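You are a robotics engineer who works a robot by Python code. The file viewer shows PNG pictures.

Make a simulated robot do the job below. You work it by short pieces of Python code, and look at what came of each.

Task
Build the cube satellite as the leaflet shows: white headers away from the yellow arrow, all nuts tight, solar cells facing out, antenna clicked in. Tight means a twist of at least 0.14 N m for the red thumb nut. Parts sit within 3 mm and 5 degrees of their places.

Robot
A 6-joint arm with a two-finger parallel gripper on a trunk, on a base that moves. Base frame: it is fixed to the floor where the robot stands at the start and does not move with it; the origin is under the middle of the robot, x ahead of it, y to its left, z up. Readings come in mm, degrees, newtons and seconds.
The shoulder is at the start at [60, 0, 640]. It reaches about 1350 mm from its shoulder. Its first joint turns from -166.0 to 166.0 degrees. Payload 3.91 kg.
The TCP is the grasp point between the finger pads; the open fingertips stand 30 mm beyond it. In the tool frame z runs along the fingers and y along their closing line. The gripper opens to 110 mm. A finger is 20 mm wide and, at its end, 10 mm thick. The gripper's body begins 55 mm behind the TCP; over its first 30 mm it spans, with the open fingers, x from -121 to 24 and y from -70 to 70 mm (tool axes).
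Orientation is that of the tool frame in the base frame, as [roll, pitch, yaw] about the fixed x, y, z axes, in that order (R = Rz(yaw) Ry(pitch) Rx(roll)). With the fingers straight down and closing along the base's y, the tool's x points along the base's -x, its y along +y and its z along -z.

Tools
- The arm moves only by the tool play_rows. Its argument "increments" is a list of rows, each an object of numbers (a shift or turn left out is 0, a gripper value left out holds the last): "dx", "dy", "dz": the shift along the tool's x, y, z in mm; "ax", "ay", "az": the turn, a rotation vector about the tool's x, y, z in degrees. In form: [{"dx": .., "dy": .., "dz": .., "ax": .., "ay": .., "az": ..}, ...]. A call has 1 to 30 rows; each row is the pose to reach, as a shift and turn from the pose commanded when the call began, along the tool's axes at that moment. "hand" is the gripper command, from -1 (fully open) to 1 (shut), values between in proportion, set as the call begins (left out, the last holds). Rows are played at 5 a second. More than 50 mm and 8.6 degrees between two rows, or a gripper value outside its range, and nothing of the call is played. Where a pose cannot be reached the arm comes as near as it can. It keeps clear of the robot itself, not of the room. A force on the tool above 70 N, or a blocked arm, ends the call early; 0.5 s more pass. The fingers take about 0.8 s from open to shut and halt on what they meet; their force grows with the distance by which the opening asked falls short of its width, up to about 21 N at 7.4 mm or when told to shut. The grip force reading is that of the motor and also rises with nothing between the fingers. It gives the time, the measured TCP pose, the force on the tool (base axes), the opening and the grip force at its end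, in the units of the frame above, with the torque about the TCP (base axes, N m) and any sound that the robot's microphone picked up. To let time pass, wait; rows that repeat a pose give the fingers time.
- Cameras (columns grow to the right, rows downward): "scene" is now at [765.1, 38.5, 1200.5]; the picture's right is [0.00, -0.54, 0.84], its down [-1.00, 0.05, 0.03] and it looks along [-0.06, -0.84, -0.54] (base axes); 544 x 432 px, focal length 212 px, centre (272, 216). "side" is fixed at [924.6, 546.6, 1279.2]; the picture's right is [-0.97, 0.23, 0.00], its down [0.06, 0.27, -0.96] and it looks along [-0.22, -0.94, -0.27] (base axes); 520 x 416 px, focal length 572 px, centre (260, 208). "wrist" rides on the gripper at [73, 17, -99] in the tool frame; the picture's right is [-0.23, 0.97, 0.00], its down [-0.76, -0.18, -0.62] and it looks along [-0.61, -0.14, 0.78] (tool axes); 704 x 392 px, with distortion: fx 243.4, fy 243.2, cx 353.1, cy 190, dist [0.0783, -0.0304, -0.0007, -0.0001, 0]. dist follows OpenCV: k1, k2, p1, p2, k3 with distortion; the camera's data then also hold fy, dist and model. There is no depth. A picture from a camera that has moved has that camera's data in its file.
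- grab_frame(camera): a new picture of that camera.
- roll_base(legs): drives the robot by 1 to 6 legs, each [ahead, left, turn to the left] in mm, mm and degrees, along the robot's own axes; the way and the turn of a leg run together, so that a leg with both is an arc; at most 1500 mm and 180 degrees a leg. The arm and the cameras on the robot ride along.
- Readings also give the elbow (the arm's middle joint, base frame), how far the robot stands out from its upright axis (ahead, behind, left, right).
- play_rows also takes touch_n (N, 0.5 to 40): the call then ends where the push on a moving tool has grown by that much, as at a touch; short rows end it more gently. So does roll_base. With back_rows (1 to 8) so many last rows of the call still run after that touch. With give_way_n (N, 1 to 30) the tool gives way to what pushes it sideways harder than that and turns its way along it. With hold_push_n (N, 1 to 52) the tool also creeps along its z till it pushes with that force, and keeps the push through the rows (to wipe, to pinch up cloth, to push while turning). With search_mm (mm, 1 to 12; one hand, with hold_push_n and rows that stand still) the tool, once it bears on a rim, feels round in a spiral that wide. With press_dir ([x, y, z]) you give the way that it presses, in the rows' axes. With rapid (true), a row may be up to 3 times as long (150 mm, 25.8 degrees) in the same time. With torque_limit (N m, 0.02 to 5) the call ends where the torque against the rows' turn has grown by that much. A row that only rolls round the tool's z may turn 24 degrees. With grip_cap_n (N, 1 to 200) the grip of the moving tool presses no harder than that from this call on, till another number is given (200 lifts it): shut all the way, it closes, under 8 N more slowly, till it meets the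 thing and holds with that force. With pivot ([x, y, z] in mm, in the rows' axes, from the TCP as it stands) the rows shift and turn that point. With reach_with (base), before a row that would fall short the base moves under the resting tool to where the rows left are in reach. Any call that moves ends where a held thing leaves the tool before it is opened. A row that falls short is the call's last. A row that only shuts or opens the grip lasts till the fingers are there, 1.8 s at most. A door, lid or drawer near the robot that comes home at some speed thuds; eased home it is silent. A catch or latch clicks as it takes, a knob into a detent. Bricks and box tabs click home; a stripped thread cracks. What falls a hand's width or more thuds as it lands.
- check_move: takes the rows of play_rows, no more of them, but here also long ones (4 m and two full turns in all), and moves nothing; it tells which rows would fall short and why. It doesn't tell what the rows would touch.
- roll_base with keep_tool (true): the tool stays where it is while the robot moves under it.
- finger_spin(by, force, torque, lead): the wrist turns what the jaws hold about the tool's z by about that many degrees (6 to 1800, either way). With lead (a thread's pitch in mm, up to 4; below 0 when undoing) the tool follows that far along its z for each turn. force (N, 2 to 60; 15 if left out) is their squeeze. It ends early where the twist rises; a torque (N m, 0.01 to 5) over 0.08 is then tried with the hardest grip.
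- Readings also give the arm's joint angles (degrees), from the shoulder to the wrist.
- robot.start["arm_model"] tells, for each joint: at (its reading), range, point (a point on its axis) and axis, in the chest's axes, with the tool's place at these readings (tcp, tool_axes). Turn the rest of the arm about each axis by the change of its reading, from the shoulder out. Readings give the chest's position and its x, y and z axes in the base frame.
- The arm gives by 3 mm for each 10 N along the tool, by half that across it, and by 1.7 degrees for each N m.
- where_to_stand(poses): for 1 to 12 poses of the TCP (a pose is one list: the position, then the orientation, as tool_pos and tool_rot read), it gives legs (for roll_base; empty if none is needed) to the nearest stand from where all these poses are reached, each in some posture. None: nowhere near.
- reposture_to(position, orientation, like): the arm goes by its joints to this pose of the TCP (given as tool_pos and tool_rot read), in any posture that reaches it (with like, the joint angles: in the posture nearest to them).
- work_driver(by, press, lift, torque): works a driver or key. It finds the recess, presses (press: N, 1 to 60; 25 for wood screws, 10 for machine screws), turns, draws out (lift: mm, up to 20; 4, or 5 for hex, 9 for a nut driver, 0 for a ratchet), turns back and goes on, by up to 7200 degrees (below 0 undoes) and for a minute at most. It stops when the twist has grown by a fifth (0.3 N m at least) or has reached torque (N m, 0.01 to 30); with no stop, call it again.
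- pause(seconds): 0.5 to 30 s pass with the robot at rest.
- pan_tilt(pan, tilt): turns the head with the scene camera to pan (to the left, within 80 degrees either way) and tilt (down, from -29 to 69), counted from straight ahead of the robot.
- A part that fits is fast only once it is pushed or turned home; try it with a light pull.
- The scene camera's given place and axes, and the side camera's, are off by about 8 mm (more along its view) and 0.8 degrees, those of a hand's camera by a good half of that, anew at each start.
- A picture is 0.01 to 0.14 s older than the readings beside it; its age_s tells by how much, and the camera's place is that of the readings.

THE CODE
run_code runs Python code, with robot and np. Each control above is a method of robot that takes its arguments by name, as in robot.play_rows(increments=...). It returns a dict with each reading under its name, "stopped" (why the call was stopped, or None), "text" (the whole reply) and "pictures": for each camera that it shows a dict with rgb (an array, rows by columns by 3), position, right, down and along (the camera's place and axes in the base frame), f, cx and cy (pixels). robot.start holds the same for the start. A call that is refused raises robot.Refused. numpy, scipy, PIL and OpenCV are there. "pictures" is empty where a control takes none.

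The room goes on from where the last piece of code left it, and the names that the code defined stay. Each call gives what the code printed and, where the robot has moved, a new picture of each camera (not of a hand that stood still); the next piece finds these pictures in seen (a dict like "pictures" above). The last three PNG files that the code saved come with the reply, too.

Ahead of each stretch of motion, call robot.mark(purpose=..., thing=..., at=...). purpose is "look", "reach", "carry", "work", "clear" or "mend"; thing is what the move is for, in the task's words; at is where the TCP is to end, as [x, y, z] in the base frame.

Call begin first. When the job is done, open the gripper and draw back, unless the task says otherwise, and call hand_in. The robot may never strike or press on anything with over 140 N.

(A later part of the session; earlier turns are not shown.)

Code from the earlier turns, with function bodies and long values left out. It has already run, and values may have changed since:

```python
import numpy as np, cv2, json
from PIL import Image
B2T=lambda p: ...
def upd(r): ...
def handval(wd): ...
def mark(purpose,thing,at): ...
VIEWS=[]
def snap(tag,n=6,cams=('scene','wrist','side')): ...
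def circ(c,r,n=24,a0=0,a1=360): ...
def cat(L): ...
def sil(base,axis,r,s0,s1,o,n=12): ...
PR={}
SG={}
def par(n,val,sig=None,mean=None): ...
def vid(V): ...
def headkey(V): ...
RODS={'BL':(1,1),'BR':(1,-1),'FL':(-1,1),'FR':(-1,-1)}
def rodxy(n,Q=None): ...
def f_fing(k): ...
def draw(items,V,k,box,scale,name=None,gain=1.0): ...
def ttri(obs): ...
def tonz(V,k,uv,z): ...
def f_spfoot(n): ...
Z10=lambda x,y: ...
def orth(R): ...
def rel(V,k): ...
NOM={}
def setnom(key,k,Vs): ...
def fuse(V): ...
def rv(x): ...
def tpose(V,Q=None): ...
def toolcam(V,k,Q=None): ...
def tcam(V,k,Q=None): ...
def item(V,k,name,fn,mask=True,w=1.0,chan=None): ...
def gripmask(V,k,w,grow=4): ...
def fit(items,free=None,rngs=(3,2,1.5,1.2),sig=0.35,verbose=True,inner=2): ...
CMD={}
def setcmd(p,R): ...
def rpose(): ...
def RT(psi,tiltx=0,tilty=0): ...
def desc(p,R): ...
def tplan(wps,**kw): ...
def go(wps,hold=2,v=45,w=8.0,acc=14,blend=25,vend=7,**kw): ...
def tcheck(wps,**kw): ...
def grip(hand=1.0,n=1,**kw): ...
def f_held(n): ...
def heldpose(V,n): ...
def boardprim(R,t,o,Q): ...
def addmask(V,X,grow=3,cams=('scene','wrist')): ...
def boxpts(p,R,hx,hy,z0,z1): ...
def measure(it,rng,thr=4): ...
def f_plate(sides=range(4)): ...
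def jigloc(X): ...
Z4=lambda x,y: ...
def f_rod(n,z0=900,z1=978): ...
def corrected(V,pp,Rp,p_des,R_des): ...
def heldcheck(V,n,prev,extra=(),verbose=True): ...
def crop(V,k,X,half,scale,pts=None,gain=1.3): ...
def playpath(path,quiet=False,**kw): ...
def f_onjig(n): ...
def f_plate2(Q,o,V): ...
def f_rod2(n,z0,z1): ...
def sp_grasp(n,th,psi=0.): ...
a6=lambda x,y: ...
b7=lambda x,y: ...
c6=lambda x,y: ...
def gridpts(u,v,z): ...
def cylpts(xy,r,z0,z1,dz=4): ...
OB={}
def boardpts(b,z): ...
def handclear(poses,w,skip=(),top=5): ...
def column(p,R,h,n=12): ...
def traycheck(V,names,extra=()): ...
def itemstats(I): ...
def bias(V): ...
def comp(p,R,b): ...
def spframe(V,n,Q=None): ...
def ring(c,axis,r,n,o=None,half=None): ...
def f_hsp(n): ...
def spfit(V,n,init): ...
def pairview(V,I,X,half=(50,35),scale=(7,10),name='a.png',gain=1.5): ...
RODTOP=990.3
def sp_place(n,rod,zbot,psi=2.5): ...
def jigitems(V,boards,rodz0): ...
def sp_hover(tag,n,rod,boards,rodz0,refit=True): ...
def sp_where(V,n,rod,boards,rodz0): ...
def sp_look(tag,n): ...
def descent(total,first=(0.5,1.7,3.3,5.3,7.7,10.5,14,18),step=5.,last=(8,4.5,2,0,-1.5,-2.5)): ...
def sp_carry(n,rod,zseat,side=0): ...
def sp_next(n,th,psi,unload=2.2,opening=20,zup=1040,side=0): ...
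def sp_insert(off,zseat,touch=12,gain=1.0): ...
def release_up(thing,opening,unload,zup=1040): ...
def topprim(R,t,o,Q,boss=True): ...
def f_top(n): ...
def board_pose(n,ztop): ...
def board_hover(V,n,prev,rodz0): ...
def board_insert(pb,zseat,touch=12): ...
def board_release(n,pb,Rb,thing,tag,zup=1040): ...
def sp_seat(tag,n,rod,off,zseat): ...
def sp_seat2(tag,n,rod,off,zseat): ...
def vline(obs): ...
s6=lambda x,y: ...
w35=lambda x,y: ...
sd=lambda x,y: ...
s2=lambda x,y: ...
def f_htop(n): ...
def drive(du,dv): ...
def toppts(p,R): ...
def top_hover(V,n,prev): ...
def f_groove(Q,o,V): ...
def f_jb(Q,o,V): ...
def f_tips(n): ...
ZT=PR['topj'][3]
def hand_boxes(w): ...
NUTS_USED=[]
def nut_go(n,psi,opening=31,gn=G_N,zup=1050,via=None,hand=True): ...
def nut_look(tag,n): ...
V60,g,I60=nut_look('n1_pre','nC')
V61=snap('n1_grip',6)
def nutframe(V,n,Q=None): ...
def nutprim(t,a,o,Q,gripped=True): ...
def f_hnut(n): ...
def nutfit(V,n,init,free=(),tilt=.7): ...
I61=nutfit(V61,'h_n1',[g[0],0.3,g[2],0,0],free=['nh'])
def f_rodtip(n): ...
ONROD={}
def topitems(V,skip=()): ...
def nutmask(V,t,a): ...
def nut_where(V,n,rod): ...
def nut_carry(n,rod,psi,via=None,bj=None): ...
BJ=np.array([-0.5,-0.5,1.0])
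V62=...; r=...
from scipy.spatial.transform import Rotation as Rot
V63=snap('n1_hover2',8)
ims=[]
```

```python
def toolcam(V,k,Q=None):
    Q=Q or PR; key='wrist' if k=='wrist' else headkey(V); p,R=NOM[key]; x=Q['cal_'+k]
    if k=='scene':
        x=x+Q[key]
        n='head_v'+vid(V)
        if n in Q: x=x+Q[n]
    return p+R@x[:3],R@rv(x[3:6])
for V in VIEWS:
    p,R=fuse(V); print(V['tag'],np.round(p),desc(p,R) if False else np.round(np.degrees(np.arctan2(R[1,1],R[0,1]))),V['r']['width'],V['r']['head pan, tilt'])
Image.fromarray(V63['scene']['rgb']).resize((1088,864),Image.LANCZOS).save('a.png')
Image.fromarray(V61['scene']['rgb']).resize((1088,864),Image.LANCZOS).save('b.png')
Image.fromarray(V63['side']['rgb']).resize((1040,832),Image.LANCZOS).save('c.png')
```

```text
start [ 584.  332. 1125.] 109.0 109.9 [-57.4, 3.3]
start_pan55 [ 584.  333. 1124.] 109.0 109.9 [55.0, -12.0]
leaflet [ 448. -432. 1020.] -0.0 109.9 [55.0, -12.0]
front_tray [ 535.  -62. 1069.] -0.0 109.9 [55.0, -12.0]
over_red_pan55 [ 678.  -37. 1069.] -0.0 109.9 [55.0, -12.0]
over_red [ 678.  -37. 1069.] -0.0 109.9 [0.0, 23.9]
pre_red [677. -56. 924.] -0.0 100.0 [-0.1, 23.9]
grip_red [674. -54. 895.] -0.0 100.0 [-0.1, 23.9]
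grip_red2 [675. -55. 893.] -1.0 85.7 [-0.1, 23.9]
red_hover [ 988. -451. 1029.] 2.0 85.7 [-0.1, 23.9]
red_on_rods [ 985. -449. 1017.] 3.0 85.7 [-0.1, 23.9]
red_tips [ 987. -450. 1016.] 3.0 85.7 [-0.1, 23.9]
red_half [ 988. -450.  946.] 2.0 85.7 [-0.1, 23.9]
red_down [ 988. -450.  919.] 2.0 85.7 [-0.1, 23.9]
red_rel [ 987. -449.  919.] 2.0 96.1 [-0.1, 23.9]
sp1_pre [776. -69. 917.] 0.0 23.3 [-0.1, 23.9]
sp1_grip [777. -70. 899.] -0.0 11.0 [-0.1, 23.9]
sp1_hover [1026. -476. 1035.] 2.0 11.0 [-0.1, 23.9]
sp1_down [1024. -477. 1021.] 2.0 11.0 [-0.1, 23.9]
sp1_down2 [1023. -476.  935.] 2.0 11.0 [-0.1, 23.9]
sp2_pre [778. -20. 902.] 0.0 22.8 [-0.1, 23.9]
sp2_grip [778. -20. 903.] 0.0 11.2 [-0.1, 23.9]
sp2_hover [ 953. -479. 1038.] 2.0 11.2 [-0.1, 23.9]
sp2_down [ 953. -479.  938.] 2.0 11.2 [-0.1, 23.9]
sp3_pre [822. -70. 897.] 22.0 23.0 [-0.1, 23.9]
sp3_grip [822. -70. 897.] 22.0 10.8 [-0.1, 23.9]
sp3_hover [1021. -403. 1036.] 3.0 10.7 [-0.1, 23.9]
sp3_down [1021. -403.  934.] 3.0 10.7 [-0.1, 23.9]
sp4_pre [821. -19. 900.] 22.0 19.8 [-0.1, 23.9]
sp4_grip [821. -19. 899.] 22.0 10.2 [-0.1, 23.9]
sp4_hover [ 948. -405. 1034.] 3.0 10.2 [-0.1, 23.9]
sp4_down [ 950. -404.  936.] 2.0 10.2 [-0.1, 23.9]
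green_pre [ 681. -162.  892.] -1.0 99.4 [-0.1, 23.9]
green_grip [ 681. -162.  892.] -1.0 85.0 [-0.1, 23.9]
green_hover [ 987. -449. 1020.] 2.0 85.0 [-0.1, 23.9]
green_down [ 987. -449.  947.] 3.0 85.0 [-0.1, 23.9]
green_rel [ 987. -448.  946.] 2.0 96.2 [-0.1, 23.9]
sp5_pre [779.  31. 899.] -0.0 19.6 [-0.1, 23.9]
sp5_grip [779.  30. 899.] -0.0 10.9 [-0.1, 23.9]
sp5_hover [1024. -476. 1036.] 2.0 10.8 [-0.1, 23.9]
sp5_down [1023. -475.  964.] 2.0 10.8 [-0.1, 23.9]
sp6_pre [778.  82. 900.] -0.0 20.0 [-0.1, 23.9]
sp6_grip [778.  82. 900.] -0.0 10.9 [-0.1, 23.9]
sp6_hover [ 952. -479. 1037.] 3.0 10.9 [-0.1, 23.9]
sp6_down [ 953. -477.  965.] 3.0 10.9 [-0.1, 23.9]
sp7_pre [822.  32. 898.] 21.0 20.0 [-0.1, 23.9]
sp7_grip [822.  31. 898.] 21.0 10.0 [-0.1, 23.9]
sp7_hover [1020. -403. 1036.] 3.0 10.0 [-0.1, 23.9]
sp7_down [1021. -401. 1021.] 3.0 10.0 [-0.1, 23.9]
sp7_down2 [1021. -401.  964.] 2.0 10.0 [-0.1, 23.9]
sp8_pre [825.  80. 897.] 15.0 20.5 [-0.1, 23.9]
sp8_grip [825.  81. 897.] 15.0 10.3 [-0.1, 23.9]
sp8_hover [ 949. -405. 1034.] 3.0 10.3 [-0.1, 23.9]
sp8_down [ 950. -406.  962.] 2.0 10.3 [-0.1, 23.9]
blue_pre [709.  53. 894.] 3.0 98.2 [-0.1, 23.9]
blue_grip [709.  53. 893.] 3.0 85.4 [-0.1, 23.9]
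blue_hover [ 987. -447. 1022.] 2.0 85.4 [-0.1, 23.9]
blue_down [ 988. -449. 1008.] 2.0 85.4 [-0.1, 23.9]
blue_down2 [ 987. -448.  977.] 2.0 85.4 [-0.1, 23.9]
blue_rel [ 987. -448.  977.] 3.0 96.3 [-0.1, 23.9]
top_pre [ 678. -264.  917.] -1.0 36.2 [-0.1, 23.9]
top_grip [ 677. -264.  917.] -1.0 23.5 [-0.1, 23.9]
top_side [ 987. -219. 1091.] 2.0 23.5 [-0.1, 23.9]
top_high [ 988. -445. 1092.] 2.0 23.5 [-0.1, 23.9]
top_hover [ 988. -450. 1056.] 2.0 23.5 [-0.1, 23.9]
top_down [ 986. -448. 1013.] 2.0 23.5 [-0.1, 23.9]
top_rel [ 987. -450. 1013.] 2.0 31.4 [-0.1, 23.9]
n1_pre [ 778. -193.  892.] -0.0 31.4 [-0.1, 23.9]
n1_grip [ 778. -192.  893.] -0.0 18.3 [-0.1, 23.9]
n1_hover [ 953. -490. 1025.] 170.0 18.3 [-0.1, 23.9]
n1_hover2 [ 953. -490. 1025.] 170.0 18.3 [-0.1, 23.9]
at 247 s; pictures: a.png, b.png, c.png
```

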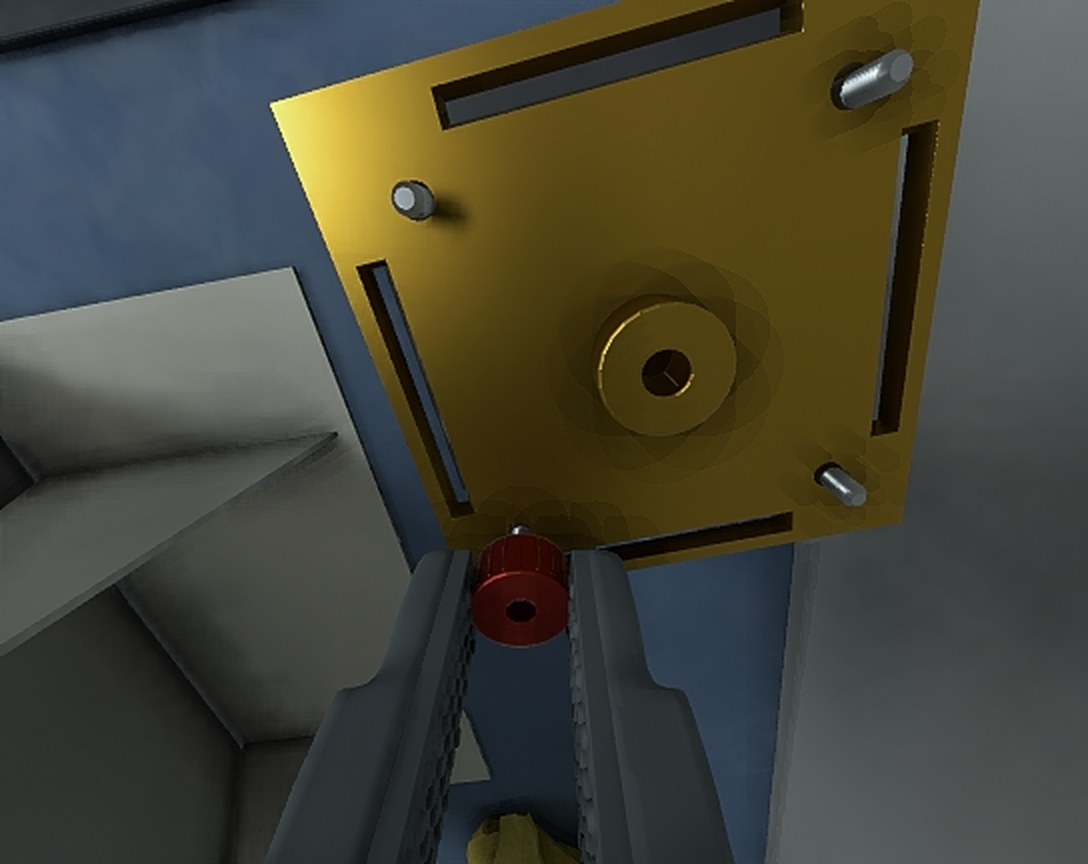

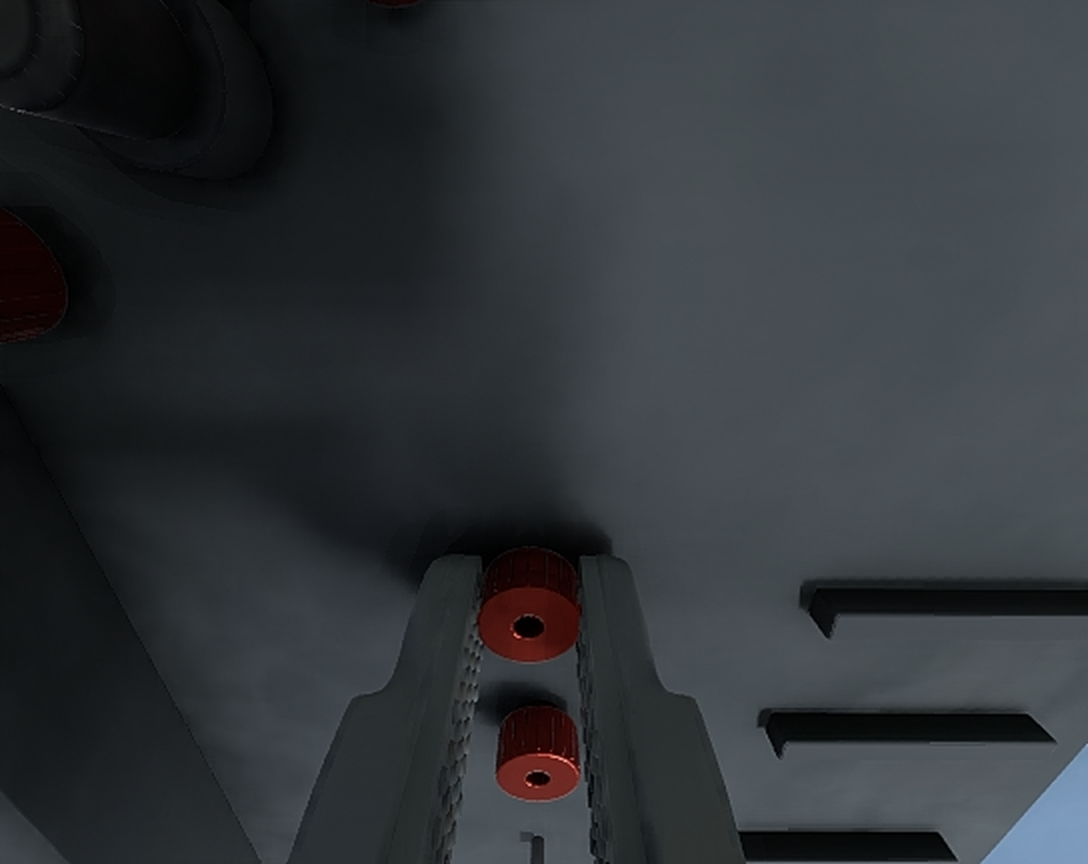

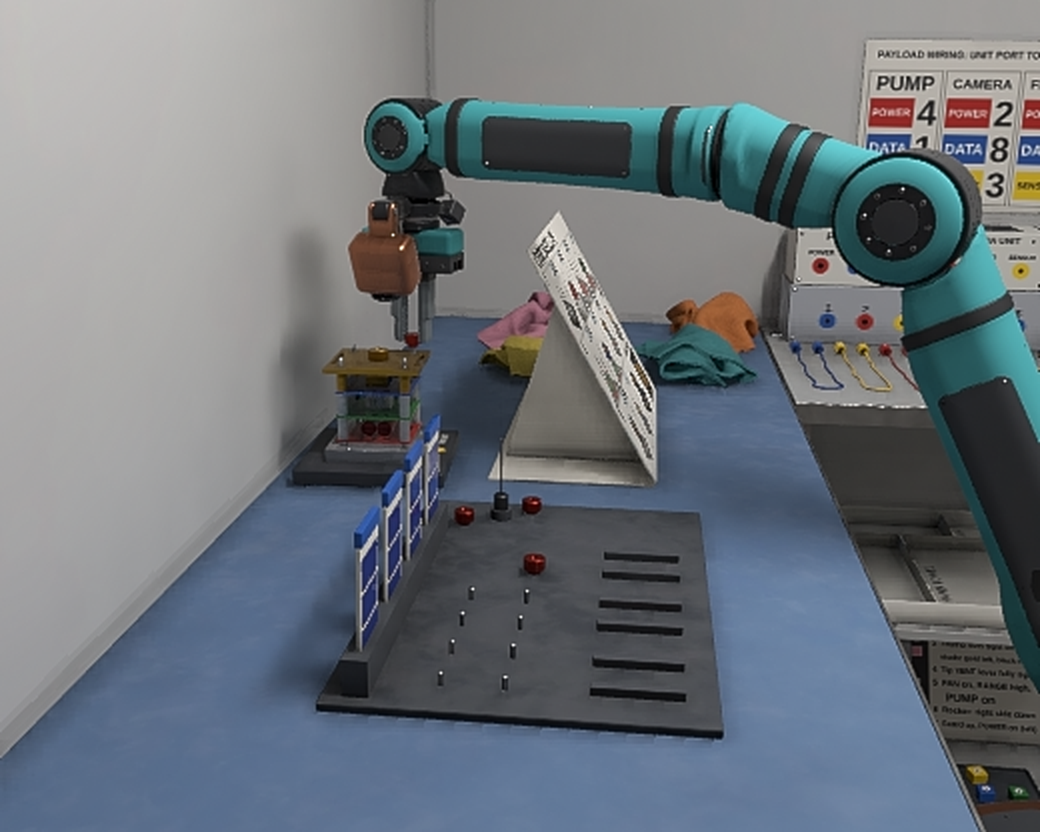

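```python
# finger-region registration between V61 and V63 (same opening)
def lk(a,b,pts,win=15):
    ga=cv2.cvtColor(a,cv2.COLOR_RGB2GRAY); gb=cv2.cvtColor(b,cv2.COLOR_RGB2GRAY)
    return ga,gb
a=V61['scene']['rgb']; b=V63['scene']['rgb']
def big(im,box,s,g=2.0):
    x0,y0,x1,y1=box; return np.clip(np.array(Image.fromarray(im[y0:y1,x0:x1]).resize(((x1-x0)*s,(y1-y0)*s),Image.BICUBIC))*g,0,255).astype(np.uint8)
box=(130,260,390,432)
Image.fromarray(np.vstack([big(a,box,5),big(b,box,5)])).save('a.png')
V=V63; par('head_v'+vid(V),np.zeros(6),[3,3,3,1.5,1.5,1.5])
par('h_n1',PR['h_n1'],[3,1,3,.7,.7]); SG['h_n1'][0][3:]=0
t,ax=nutframe(V,'h_n1'); J=topitems(V); nutmask(V,t,ax)
SD=fit(J,free=['nz_'+vid(V),'head_v'+vid(V)],rngs=(6,4,3,2,1.5))
print(PR['head_v'+vid(V)],SD['head_v'+vid(V)]); print(PR['nz_'+vid(V)],SD['nz_'+vid(V)])
Image.fromarray(draw(J,V,'scene',(100,0,520,340),3)).save('b.png')
Image.fromarray(draw(J,V,'wrist',(180,40,560,330),3)).save('c.png')
```

```text
edge fit: n 460 median |r| 0.18 px within .5 px 0.84
[ 2.31  0.25  1.12 -0.05 -0.24  0.02] [0.14 0.15 0.1  0.06 0.05 0.05]
[ 0.14  1.47  0.35  0.02 -0.03  0.06] [0.11 0.09 0.15 0.04 0.05 0.04]
at 247 s; pictures: a.png, b.png, c.png
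```

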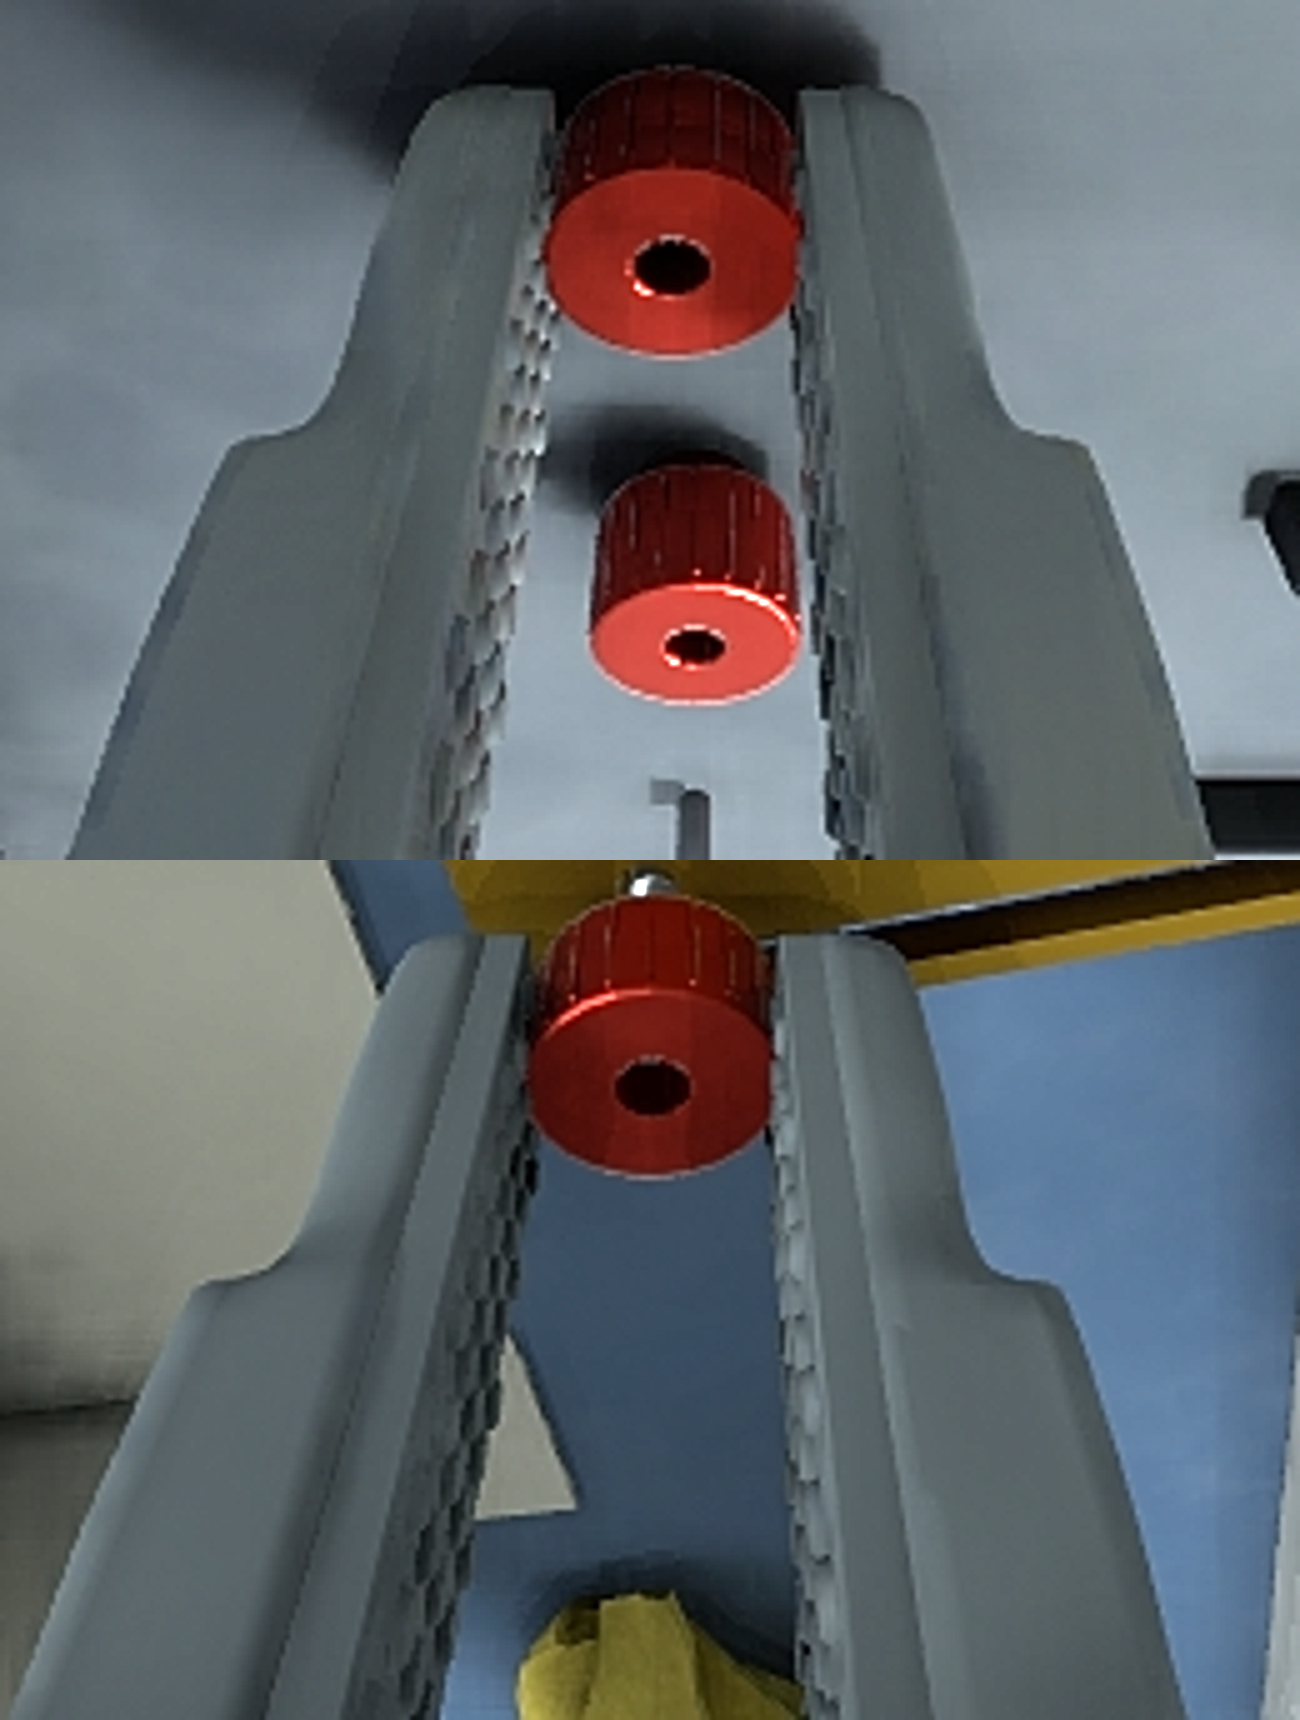

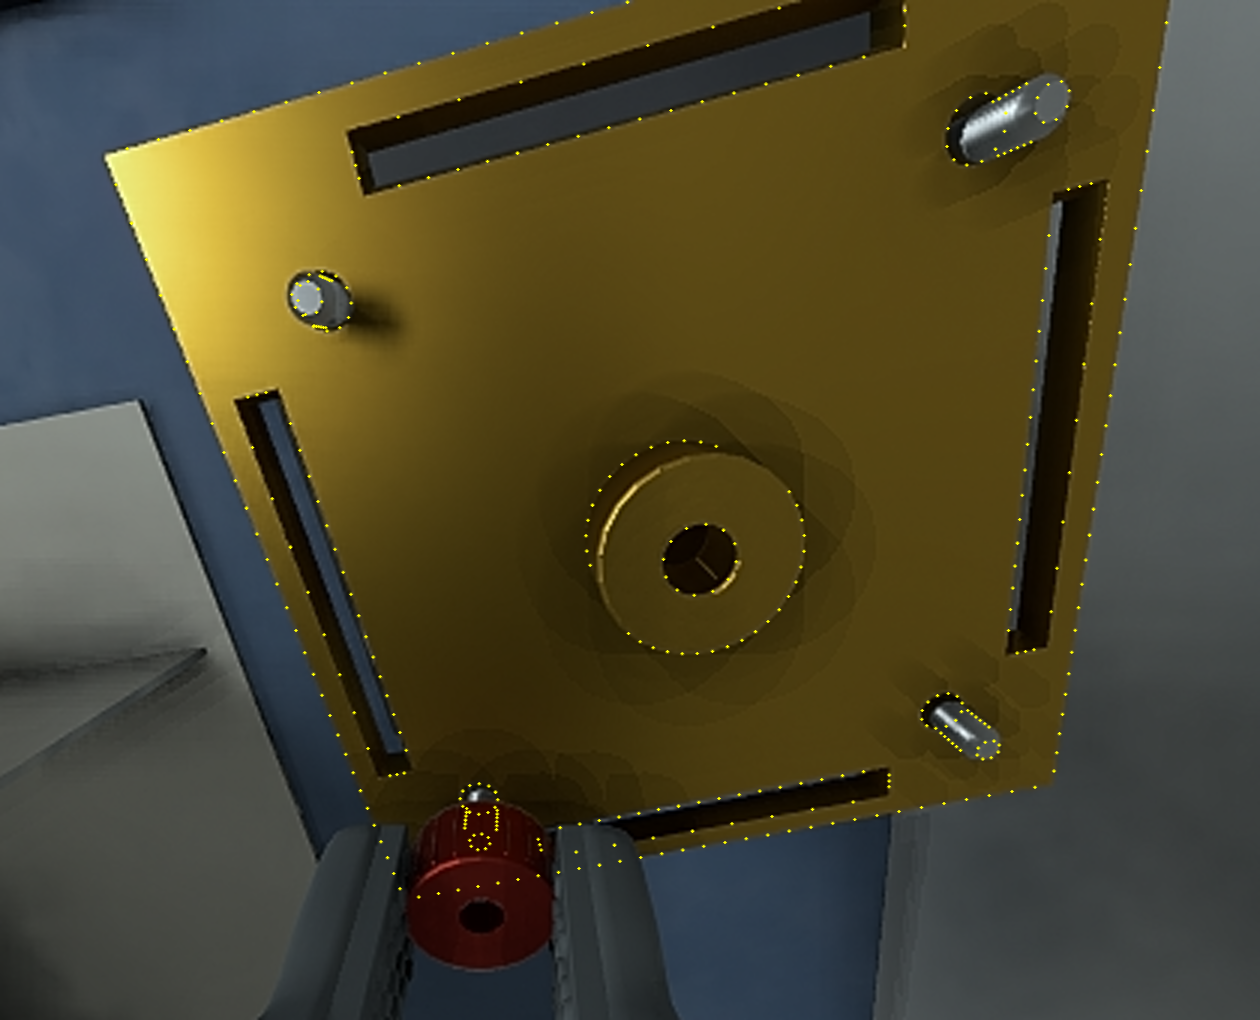

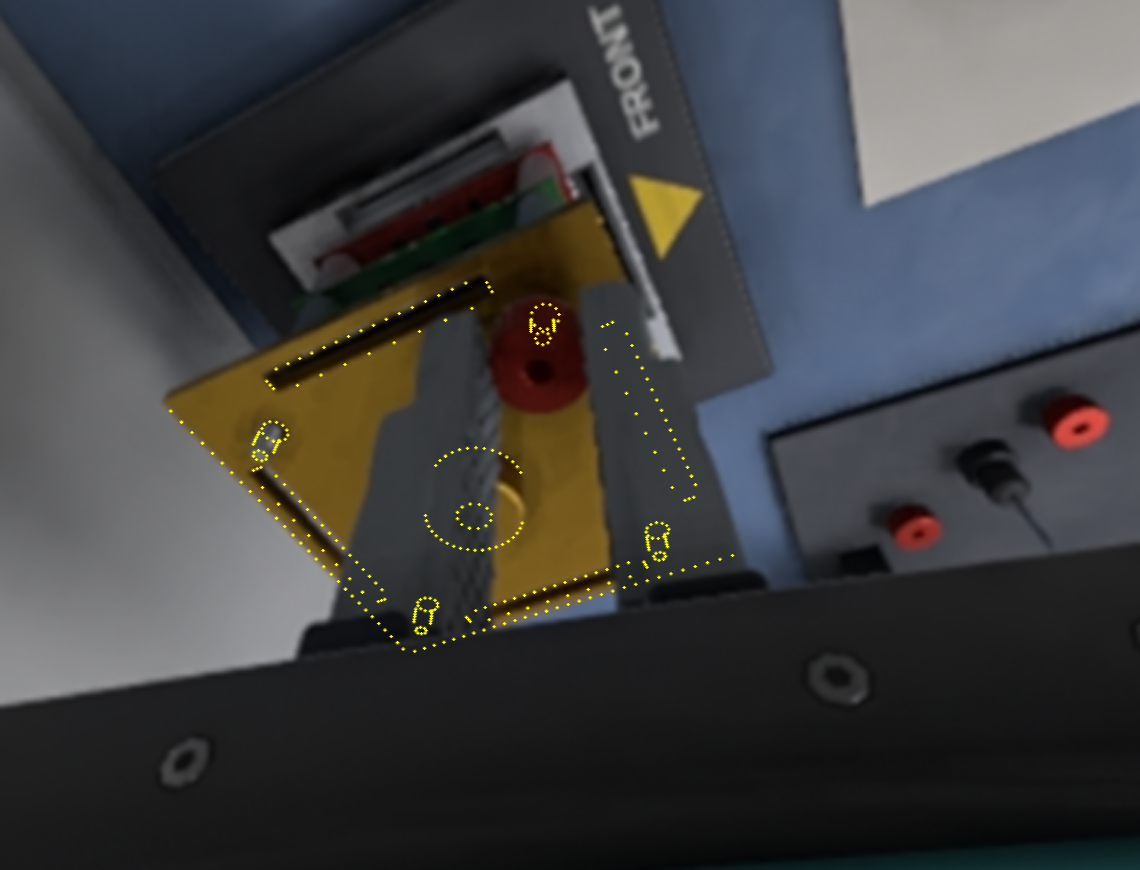

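```python
print(PR['nh'],PR['nd'],PR['fing'])
def nut_joint(V,n,rod,init=None,held=True,sig=(3,1,3,.7,.7),extra=()):
    if 'head_v'+vid(V) not in PR: par('head_v'+vid(V),HEADV[0],[3,3,3,.5,.5,.5],mean=np.zeros(6))
    par(n,PR[n] if init is None else init,list(sig)); SG[n][0][3:]=0
    for m in ONROD:
        if m!=rod: nutmask(V,np.array([*rodxy(m),ONROD[m]]),np.array([0,0,-1.]))
    J=topitems(V,skip=[rod]); t,a=nutframe(V,n); nutmask(V,t,a)
    fr=['nz_'+vid(V),'head_v'+vid(V)]
    fit(J,free=fr,rngs=(6,4,3,2),verbose=False)
    I=[item(V,k,'held',f_hnut(n),mask=False,chan=None) for k in ['scene','wrist']]
    fit(I,free=[n],rngs=(5,3,2),verbose=False)
    SD=fit(I+J,free=fr+[n]+list(extra),rngs=(2,1.5,1.2)); HEADV[0]=PR['head_v'+vid(V)].copy()
    t,a=nutframe(V,n); b=t+PR['nh'][0]*a; off=b-[*rodxy(rod),RODTOP]; p,R=tpose(V)
    print('head',PR['head_v'+vid(V)],'nz',PR['nz_'+vid(V)]); print('nut in hand',PR[n],'+-',SD[n])
    print('tool',desc(p,R),'seen-cmd',p-CMD['p']); print('nut top',t,'foot - rod tip',off,'foot above plate %.2f'%(b[2]-ZT),'lean',np.degrees(a[:2]))
    return off,t,a,I+J
HEADV=[PR['head_v'+vid(V63)].copy()]
off,t,a,I=nut_joint(V63,'h_n1','FR')
pairview(V63,I,t)
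```

```text
[11.82  9.77  2.79] [872.84   9.77   2.68] [ 0.34  9.26  9.14 28.07]
edge fit: n 568 median |r| 0.18 px within .5 px 0.84
head [ 2.24  0.29  1.15 -0.02 -0.23  0.02] nz [ 0.18  1.47  0.37  0.02 -0.02  0.05]
nut in hand [-1.7  -0.03 21.47 -0.9  -0.17] +- [0.1  0.07 0.14 0.41 0.35]
tool [ 953.35 -488.75 1025.26] psi 169.65 lean [ 0.29 -0.05] seen-cmd [-0.29 -1.66  1.49]
nut top [ 953.79 -487.1  1003.79] foot - rod tip [ 0.62 -0.54  1.68] foot above plate 11.23 lean [-0.56  0.29]
at 247 s; pictures: a.png
```

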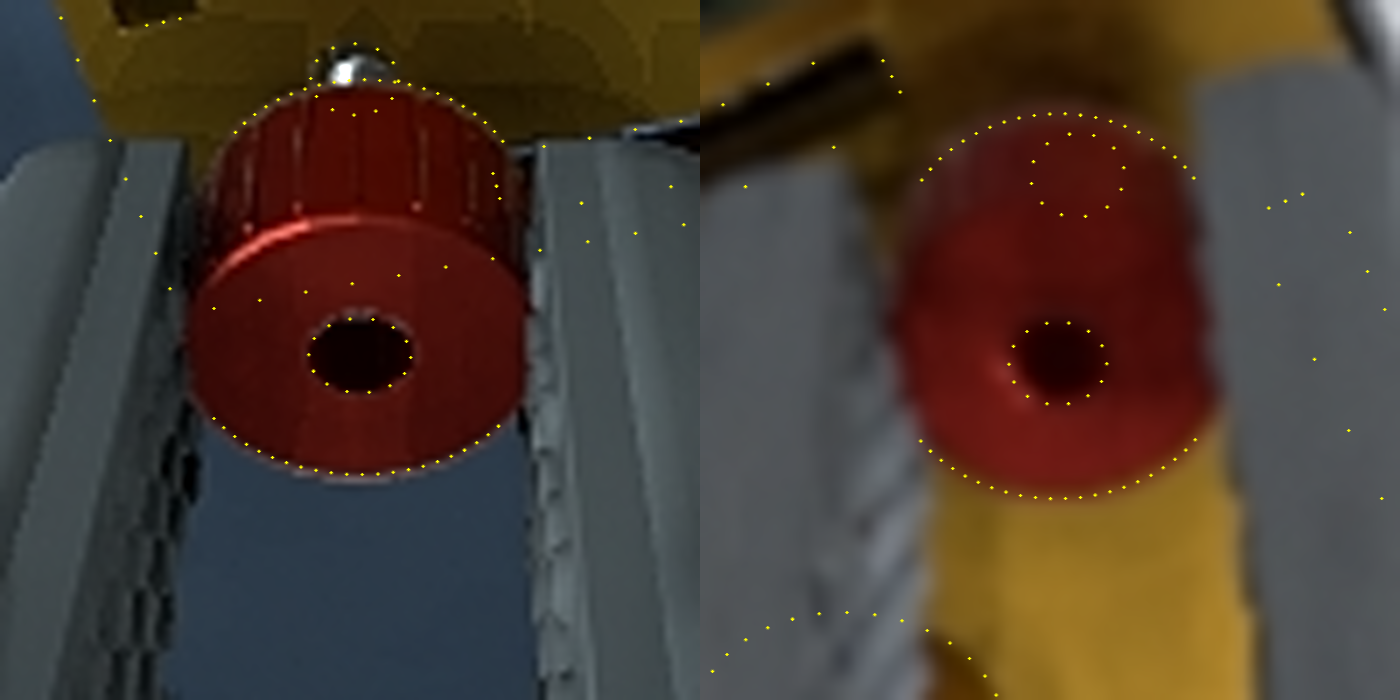

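```python
p0,R0=CMD['p'].copy(),CMD['R'].copy()
c=np.array([-0.6,0.8,0])
mark('carry','red thumb nut',p0+c+[0,0,-5])
path=[(p0+c+[0,0,-d],R0) for d in (0.7,1.8,3,4.2,5.4,6.6,7.8,9)]
r=playpath(path+[path[-1]],touch_n=4)
V64=snap('n1_on',8)
off,t,a,I=nut_joint(V64,'h_n1','FR'); pairview(V64,I,t)
```

```text
t 248.5 uvz [ 953.21 -489.22 1020.2 ] psi 169.50 lean [ 0.26 -0.25] F [-2.5  -3.19 -0.7 ] M [-0.12 -0.01 -0.02] w 18.3 g 20.6 stopped stopped in row 7: the force on the tool changed by as much as was asked; the commanded pose now lies on the row's line, as far along as the tool got
   read-cmd [ 0.16 -2.93  0.01] [-0.25 -0.26 -0.5 ] mean F None
edge fit: n 554 median |r| 0.20 px within .5 px 0.84
head [ 2.12  0.6   1.04 -0.01 -0.21 -0.05] nz [ 0.24  1.69  0.15 -0.01 -0.04  0.04]
nut in hand [-1.35  0.09 21.4  -0.24  0.2 ] +- [0.1  0.08 0.15 0.41 0.34]
tool [ 952.75 -487.73 1020.1 ] psi 169.58 lean [ 0.31 -0.19] seen-cmd [-0.3  -1.44 -0.1 ]
nut top [ 953.02 -486.46  998.69] foot - rod tip [-0.03 -0.02 -3.42] foot above plate 6.14 lean [ 0.04 -0.34]
at 249 s; pictures: scene, wrist, side, a.png
```

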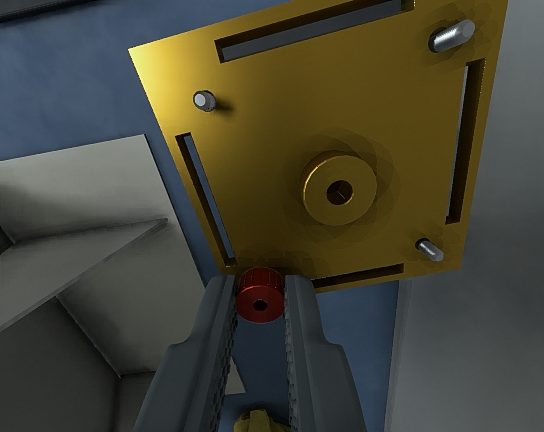

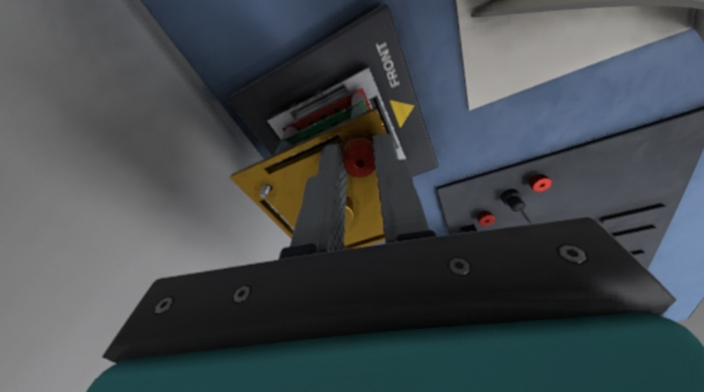

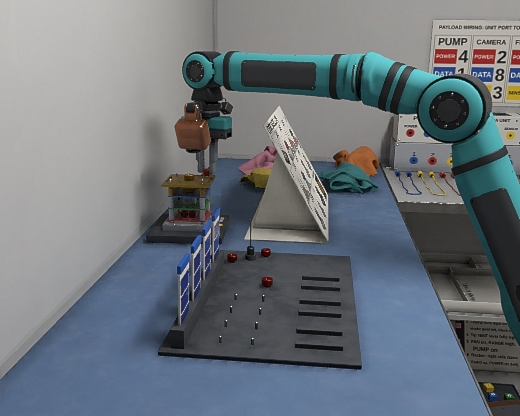

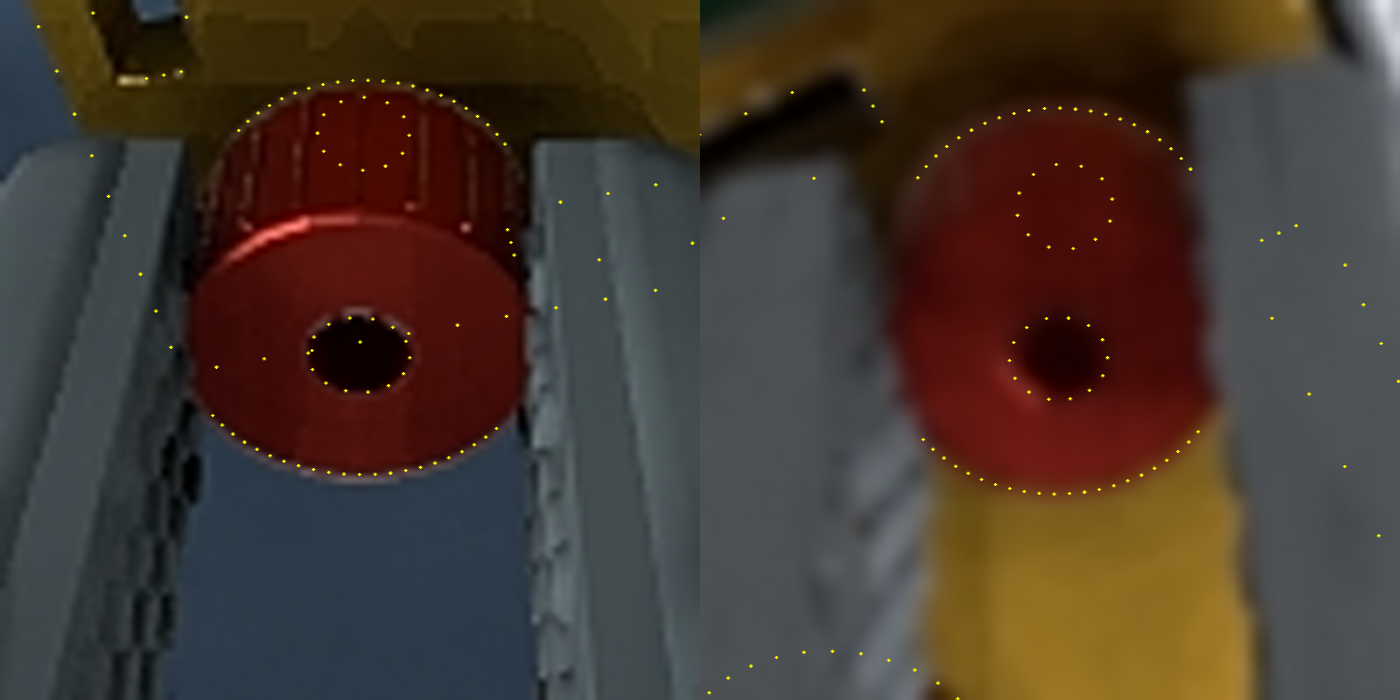

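```python
print(r['text'])
r=upd(robot.pause(seconds=0.6)); print(B2T(r['mean force']) if 'mean force' in r else B2T(r['contact_force']), B2T(r['moment']), rpose()[0], CMD['p'])
```

```text
t: 248.5
tool_pos: [742.0, -772.9, 1020.2]
tool_rot: [-179.7, -0.2, -119.5]
contact_force: [-3.4, -2.2, -0.7]
moment: [-0.12, 0.03, -0.02]
width: 18.3
grasp_force: 20.6
joint angles: [41.0, 21.3, 0.0, 67.9, -0.1, 90.2, -101.5]
elbow: [323.1, -407.9, 1176.1]
joints allow a turn about the tool's z of: [270.0, -70.0]
robot x, y, heading: [63.9, -238.6, -0.1]
stands out: [757.0, 305.0, 305.0, 612.0]
chest position: [130.6, -242.2, 638.8]
chest axes: [[1.0, 0.0007, -0.0036], [-0.0007, 1.0, 0.0027], [0.0036, -0.0027, 1.0]]
head pan, tilt: [-0.1, 23.9]
stopped in row 7: the force on the tool changed by as much as was asked; the commanded pose now lies on the row's line, as far along as the tool got
[-2.18 -3.11 -0.32] [-0.08  0.01  0.  ] [ 953.3  -489.19 1020.2 ] [ 953.05 -486.29 1020.19]
at 249 s; pictures: scene, wrist, side
```

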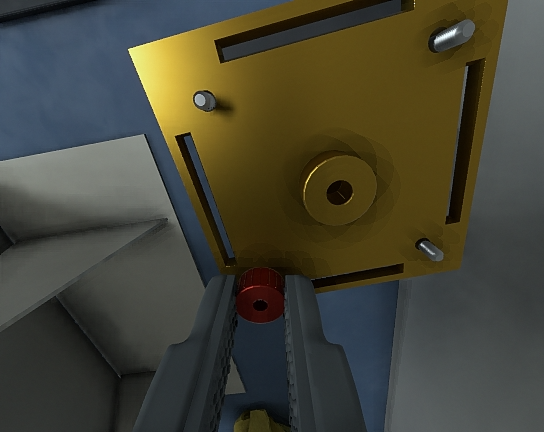

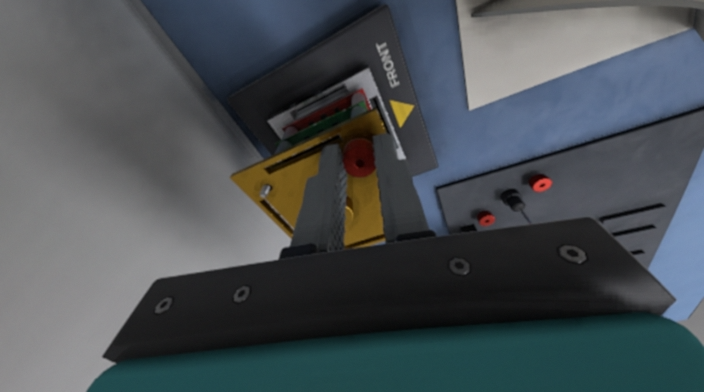

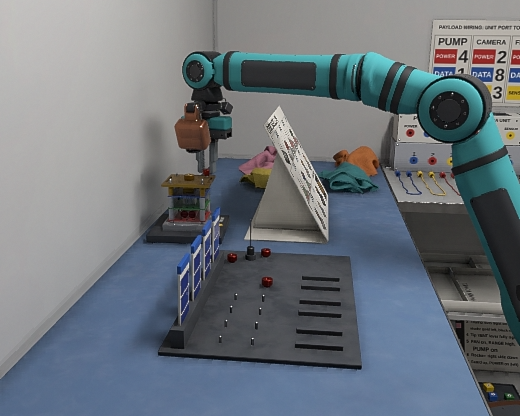

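```python
def psiof(R): return np.degrees(np.arctan2(R[1,1],R[0,1]))
def cbias(psi):
    s=(1-np.cos(np.radians(psi)))/2
    return (1-s)*np.array(CB[0])+s*np.array(CB[1])
CB=[np.array([-0.5,-0.5]),np.array([0.0,-1.0])]
def onaxis(rod,psi,z,h=(0,0)):
    R=RT(psi); return (np.array([*(rodxy(rod)-cbias(psi)),z])-R@[h[0],h[1],0],R)
def sweep(psi0,psi1,step=22):
    n=int(np.ceil(abs(psi1-psi0)/step))+1
    if n<=2: return list(np.linspace(psi0,psi1,n+1)[1:])
    w=np.ones(n); w[0]=w[-1]=0.5
    return list(psi0+(psi1-psi0)*np.cumsum(w)/w.sum())
z0=CMD['p'][2]; ps=sweep(169.8,-10)
path=[onaxis('FR',p_,z0,PR['h_n1'][:2]) for p_ in ps]
print(np.round(ps),path[0][0],path[-1][0],CMD['p'])
print(handclear(path,20,skip=NUTS_USED+['topj','rodFR']))
mark('work','red thumb nut',path[-1][0])
try:
    r=playpath(path+[path[-1]],hold_push_n=3,torque_limit=0.08); print(r['text'])
    V65=snap('n1_s1',8); HEADV[0]=np.zeros(6)
    off,t,a,I=nut_joint(V65,'h_n1','FR'); pairview(V65,I,t)
except robot.Refused as e: print('refused',e)
```

```text
[160. 140. 120. 100.  80.  60.  40.  20.  -0. -10.] [ 952.69 -486.82 1020.19] [ 953.7  -484.66 1020.19] [ 953.05 -486.29 1020.19]
wall/bracket 27.2, wall/head 29.7, leaflet/wristcam 33.2, rodFL/tip 45.6, rodFL/finger 46.8
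t 252.1 uvz [ 953.47 -486.59 1019.1 ] psi -10.20 lean [-0.16  0.23] F [-1.84  0.74  2.4 ] M [-0.04 -0.04  0.02] w 18.3 g 21.1 stopped None
   read-cmd [-0.23 -1.93 -1.09] [ 0.23  0.16 -0.2 ] mean F None
t: 252.1
tool_pos: [743.1, -770.5, 1019.1]
tool_rot: [-179.8, -0.2, 60.8]
contact_force: [-1.5, 1.3, 2.4]
moment: [-0.05, -0.02, 0.02]
width: 18.3
grasp_force: 21.1
joint angles: [41.0, 21.5, 0.0, 67.7, 0.2, 90.7, 78.4]
elbow: [323.3, -410.2, 1174.6]
joints allow a turn about the tool's z of: [90.0, -250.0]
robot x, y, heading: [63.9, -238.5, -0.0]
stands out: [750.0, 305.0, 305.0, 646.0]
chest position: [130.7, -241.9, 638.8]
chest axes: [[1.0, 0.0009, -0.0036], [-0.0009, 1.0, 0.0022], [0.0036, -0.0022, 1.0]]
head pan, tilt: [-0.1, 23.9]
edge fit: n 482 median |r| 0.17 px within .5 px 0.86
head [-0.08 -0.02  0.46 -0.08 -0.08 -0.14] nz [-0.28  0.44 -0.01 -0.02  0.06 -0.06]
nut in hand [-0.9   0.23 20.87 -0.01  0.26] +- [0.06 0.07 0.07 0.42 0.33]
tool [ 953.01 -485.64 1019.29] psi -10.34 lean [-0.11  0.14] seen-cmd [-0.69 -0.98 -0.91]
nut top [ 953.03 -486.52  998.41] foot - rod tip [-0.03  0.07 -3.71] foot above plate 5.85 lean [-0.05  0.39]
at 252 s; pictures: scene, wrist, side, a.png
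```

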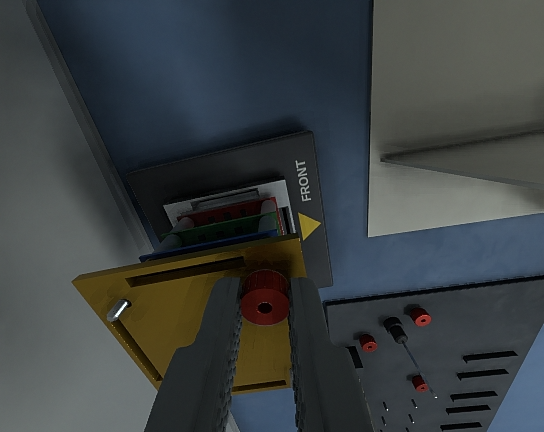

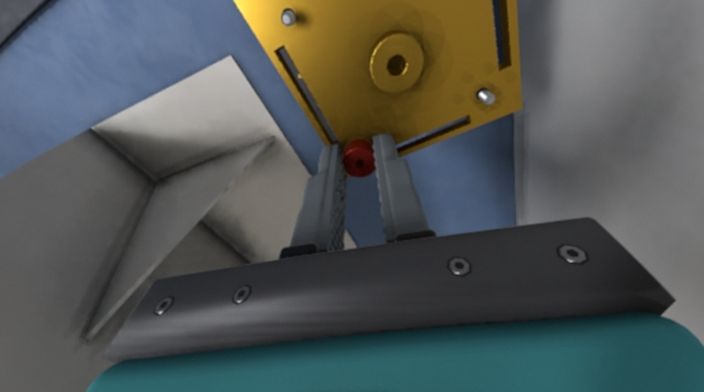

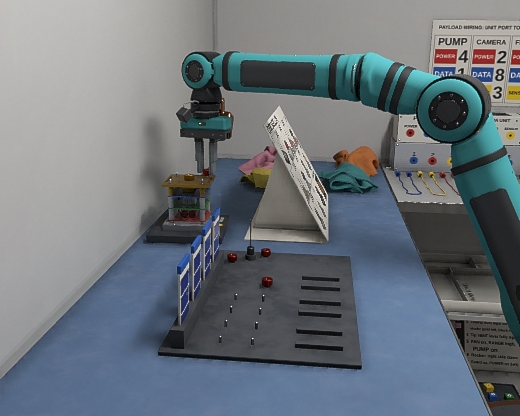

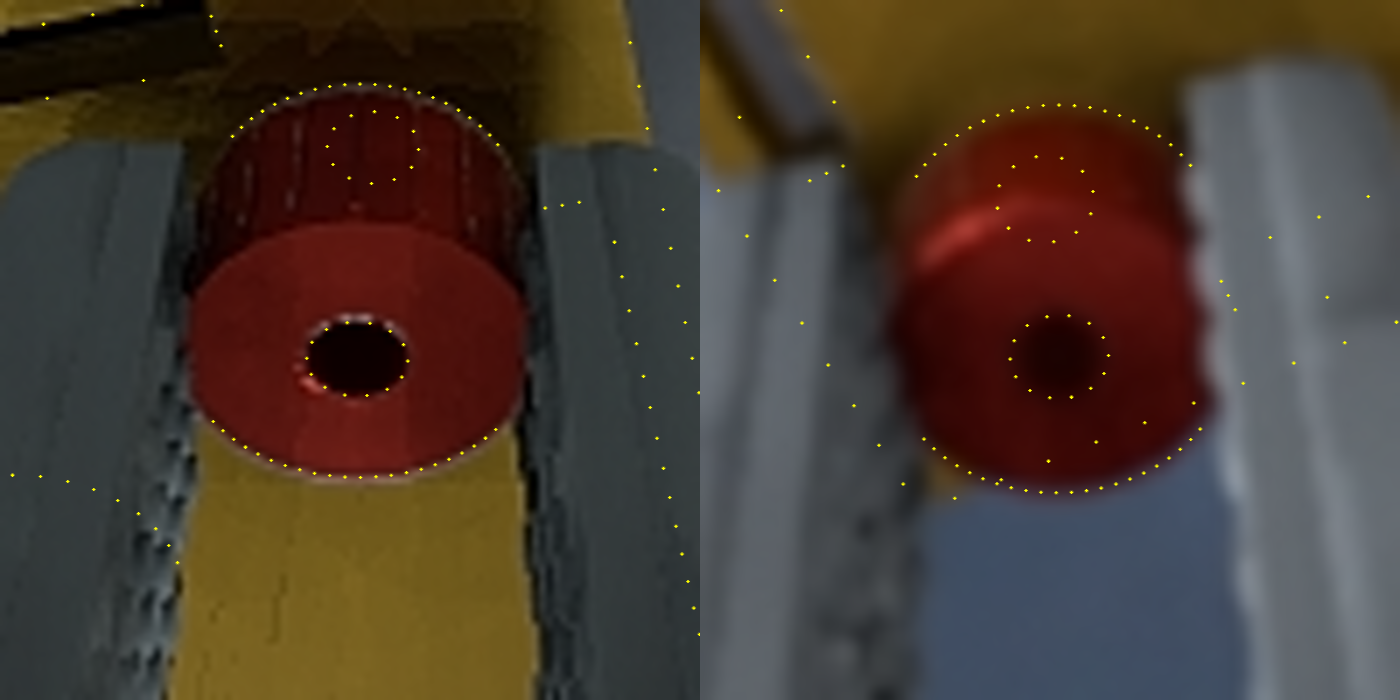

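```python
CMD['p'][2]=1018.3
ps=sweep(-10,110); zs=np.linspace(1018.3,1017.1,len(ps))
path=[onaxis('FR',p_,z_) for p_,z_ in zip(ps,zs)]
mark('work','red thumb nut',path[-1][0]-[0,0,3.7])
playpath([(CMD['p'],CMD['R'])],hand=handval(27),quiet=True)
r=playpath(path)
V66=snap('n1_back',8); HEADV[0]=np.array([1.5,0,0.7,0,-0.1,0])
off,t,a,I=nut_joint(V66,'h_n1','FR',init=[0,0,19,0,0],sig=(3,3,3,.7,.7)); pairview(V66,I,t)
```

```text
t 255.0 uvz [ 953.22 -487.42 1016.3 ] psi 109.70 lean [ 0.35 -0.09] F [0.19 0.38 0.5 ] M [-0.02  0.    0.  ] w 27.5 g 0.1 stopped None
   read-cmd [-0.   -1.74 -0.8 ] [-0.09 -0.35 -0.3 ] mean F None
edge fit: n 611 median |r| 0.18 px within .5 px 0.87
head [ 2.06  0.12  0.47 -0.08 -0.13 -0.07] nz [0.83 1.07 0.06 0.04 0.02 0.01]
nut in hand [ 0.29  0.94 18.21  0.07  0.98] +- [0.07 0.05 0.1  0.39 0.32]
tool [ 953.51 -487.25 1016.55] psi 109.72 lean [ 0.33 -0.04] seen-cmd [ 0.29 -1.58 -0.55]
nut top [ 953.02 -486.47  998.33] foot - rod tip [-0.15 -0.06 -3.79] foot above plate 5.77 lean [-0.57 -0.44]
at 255 s; pictures: scene, wrist, side, a.png
```

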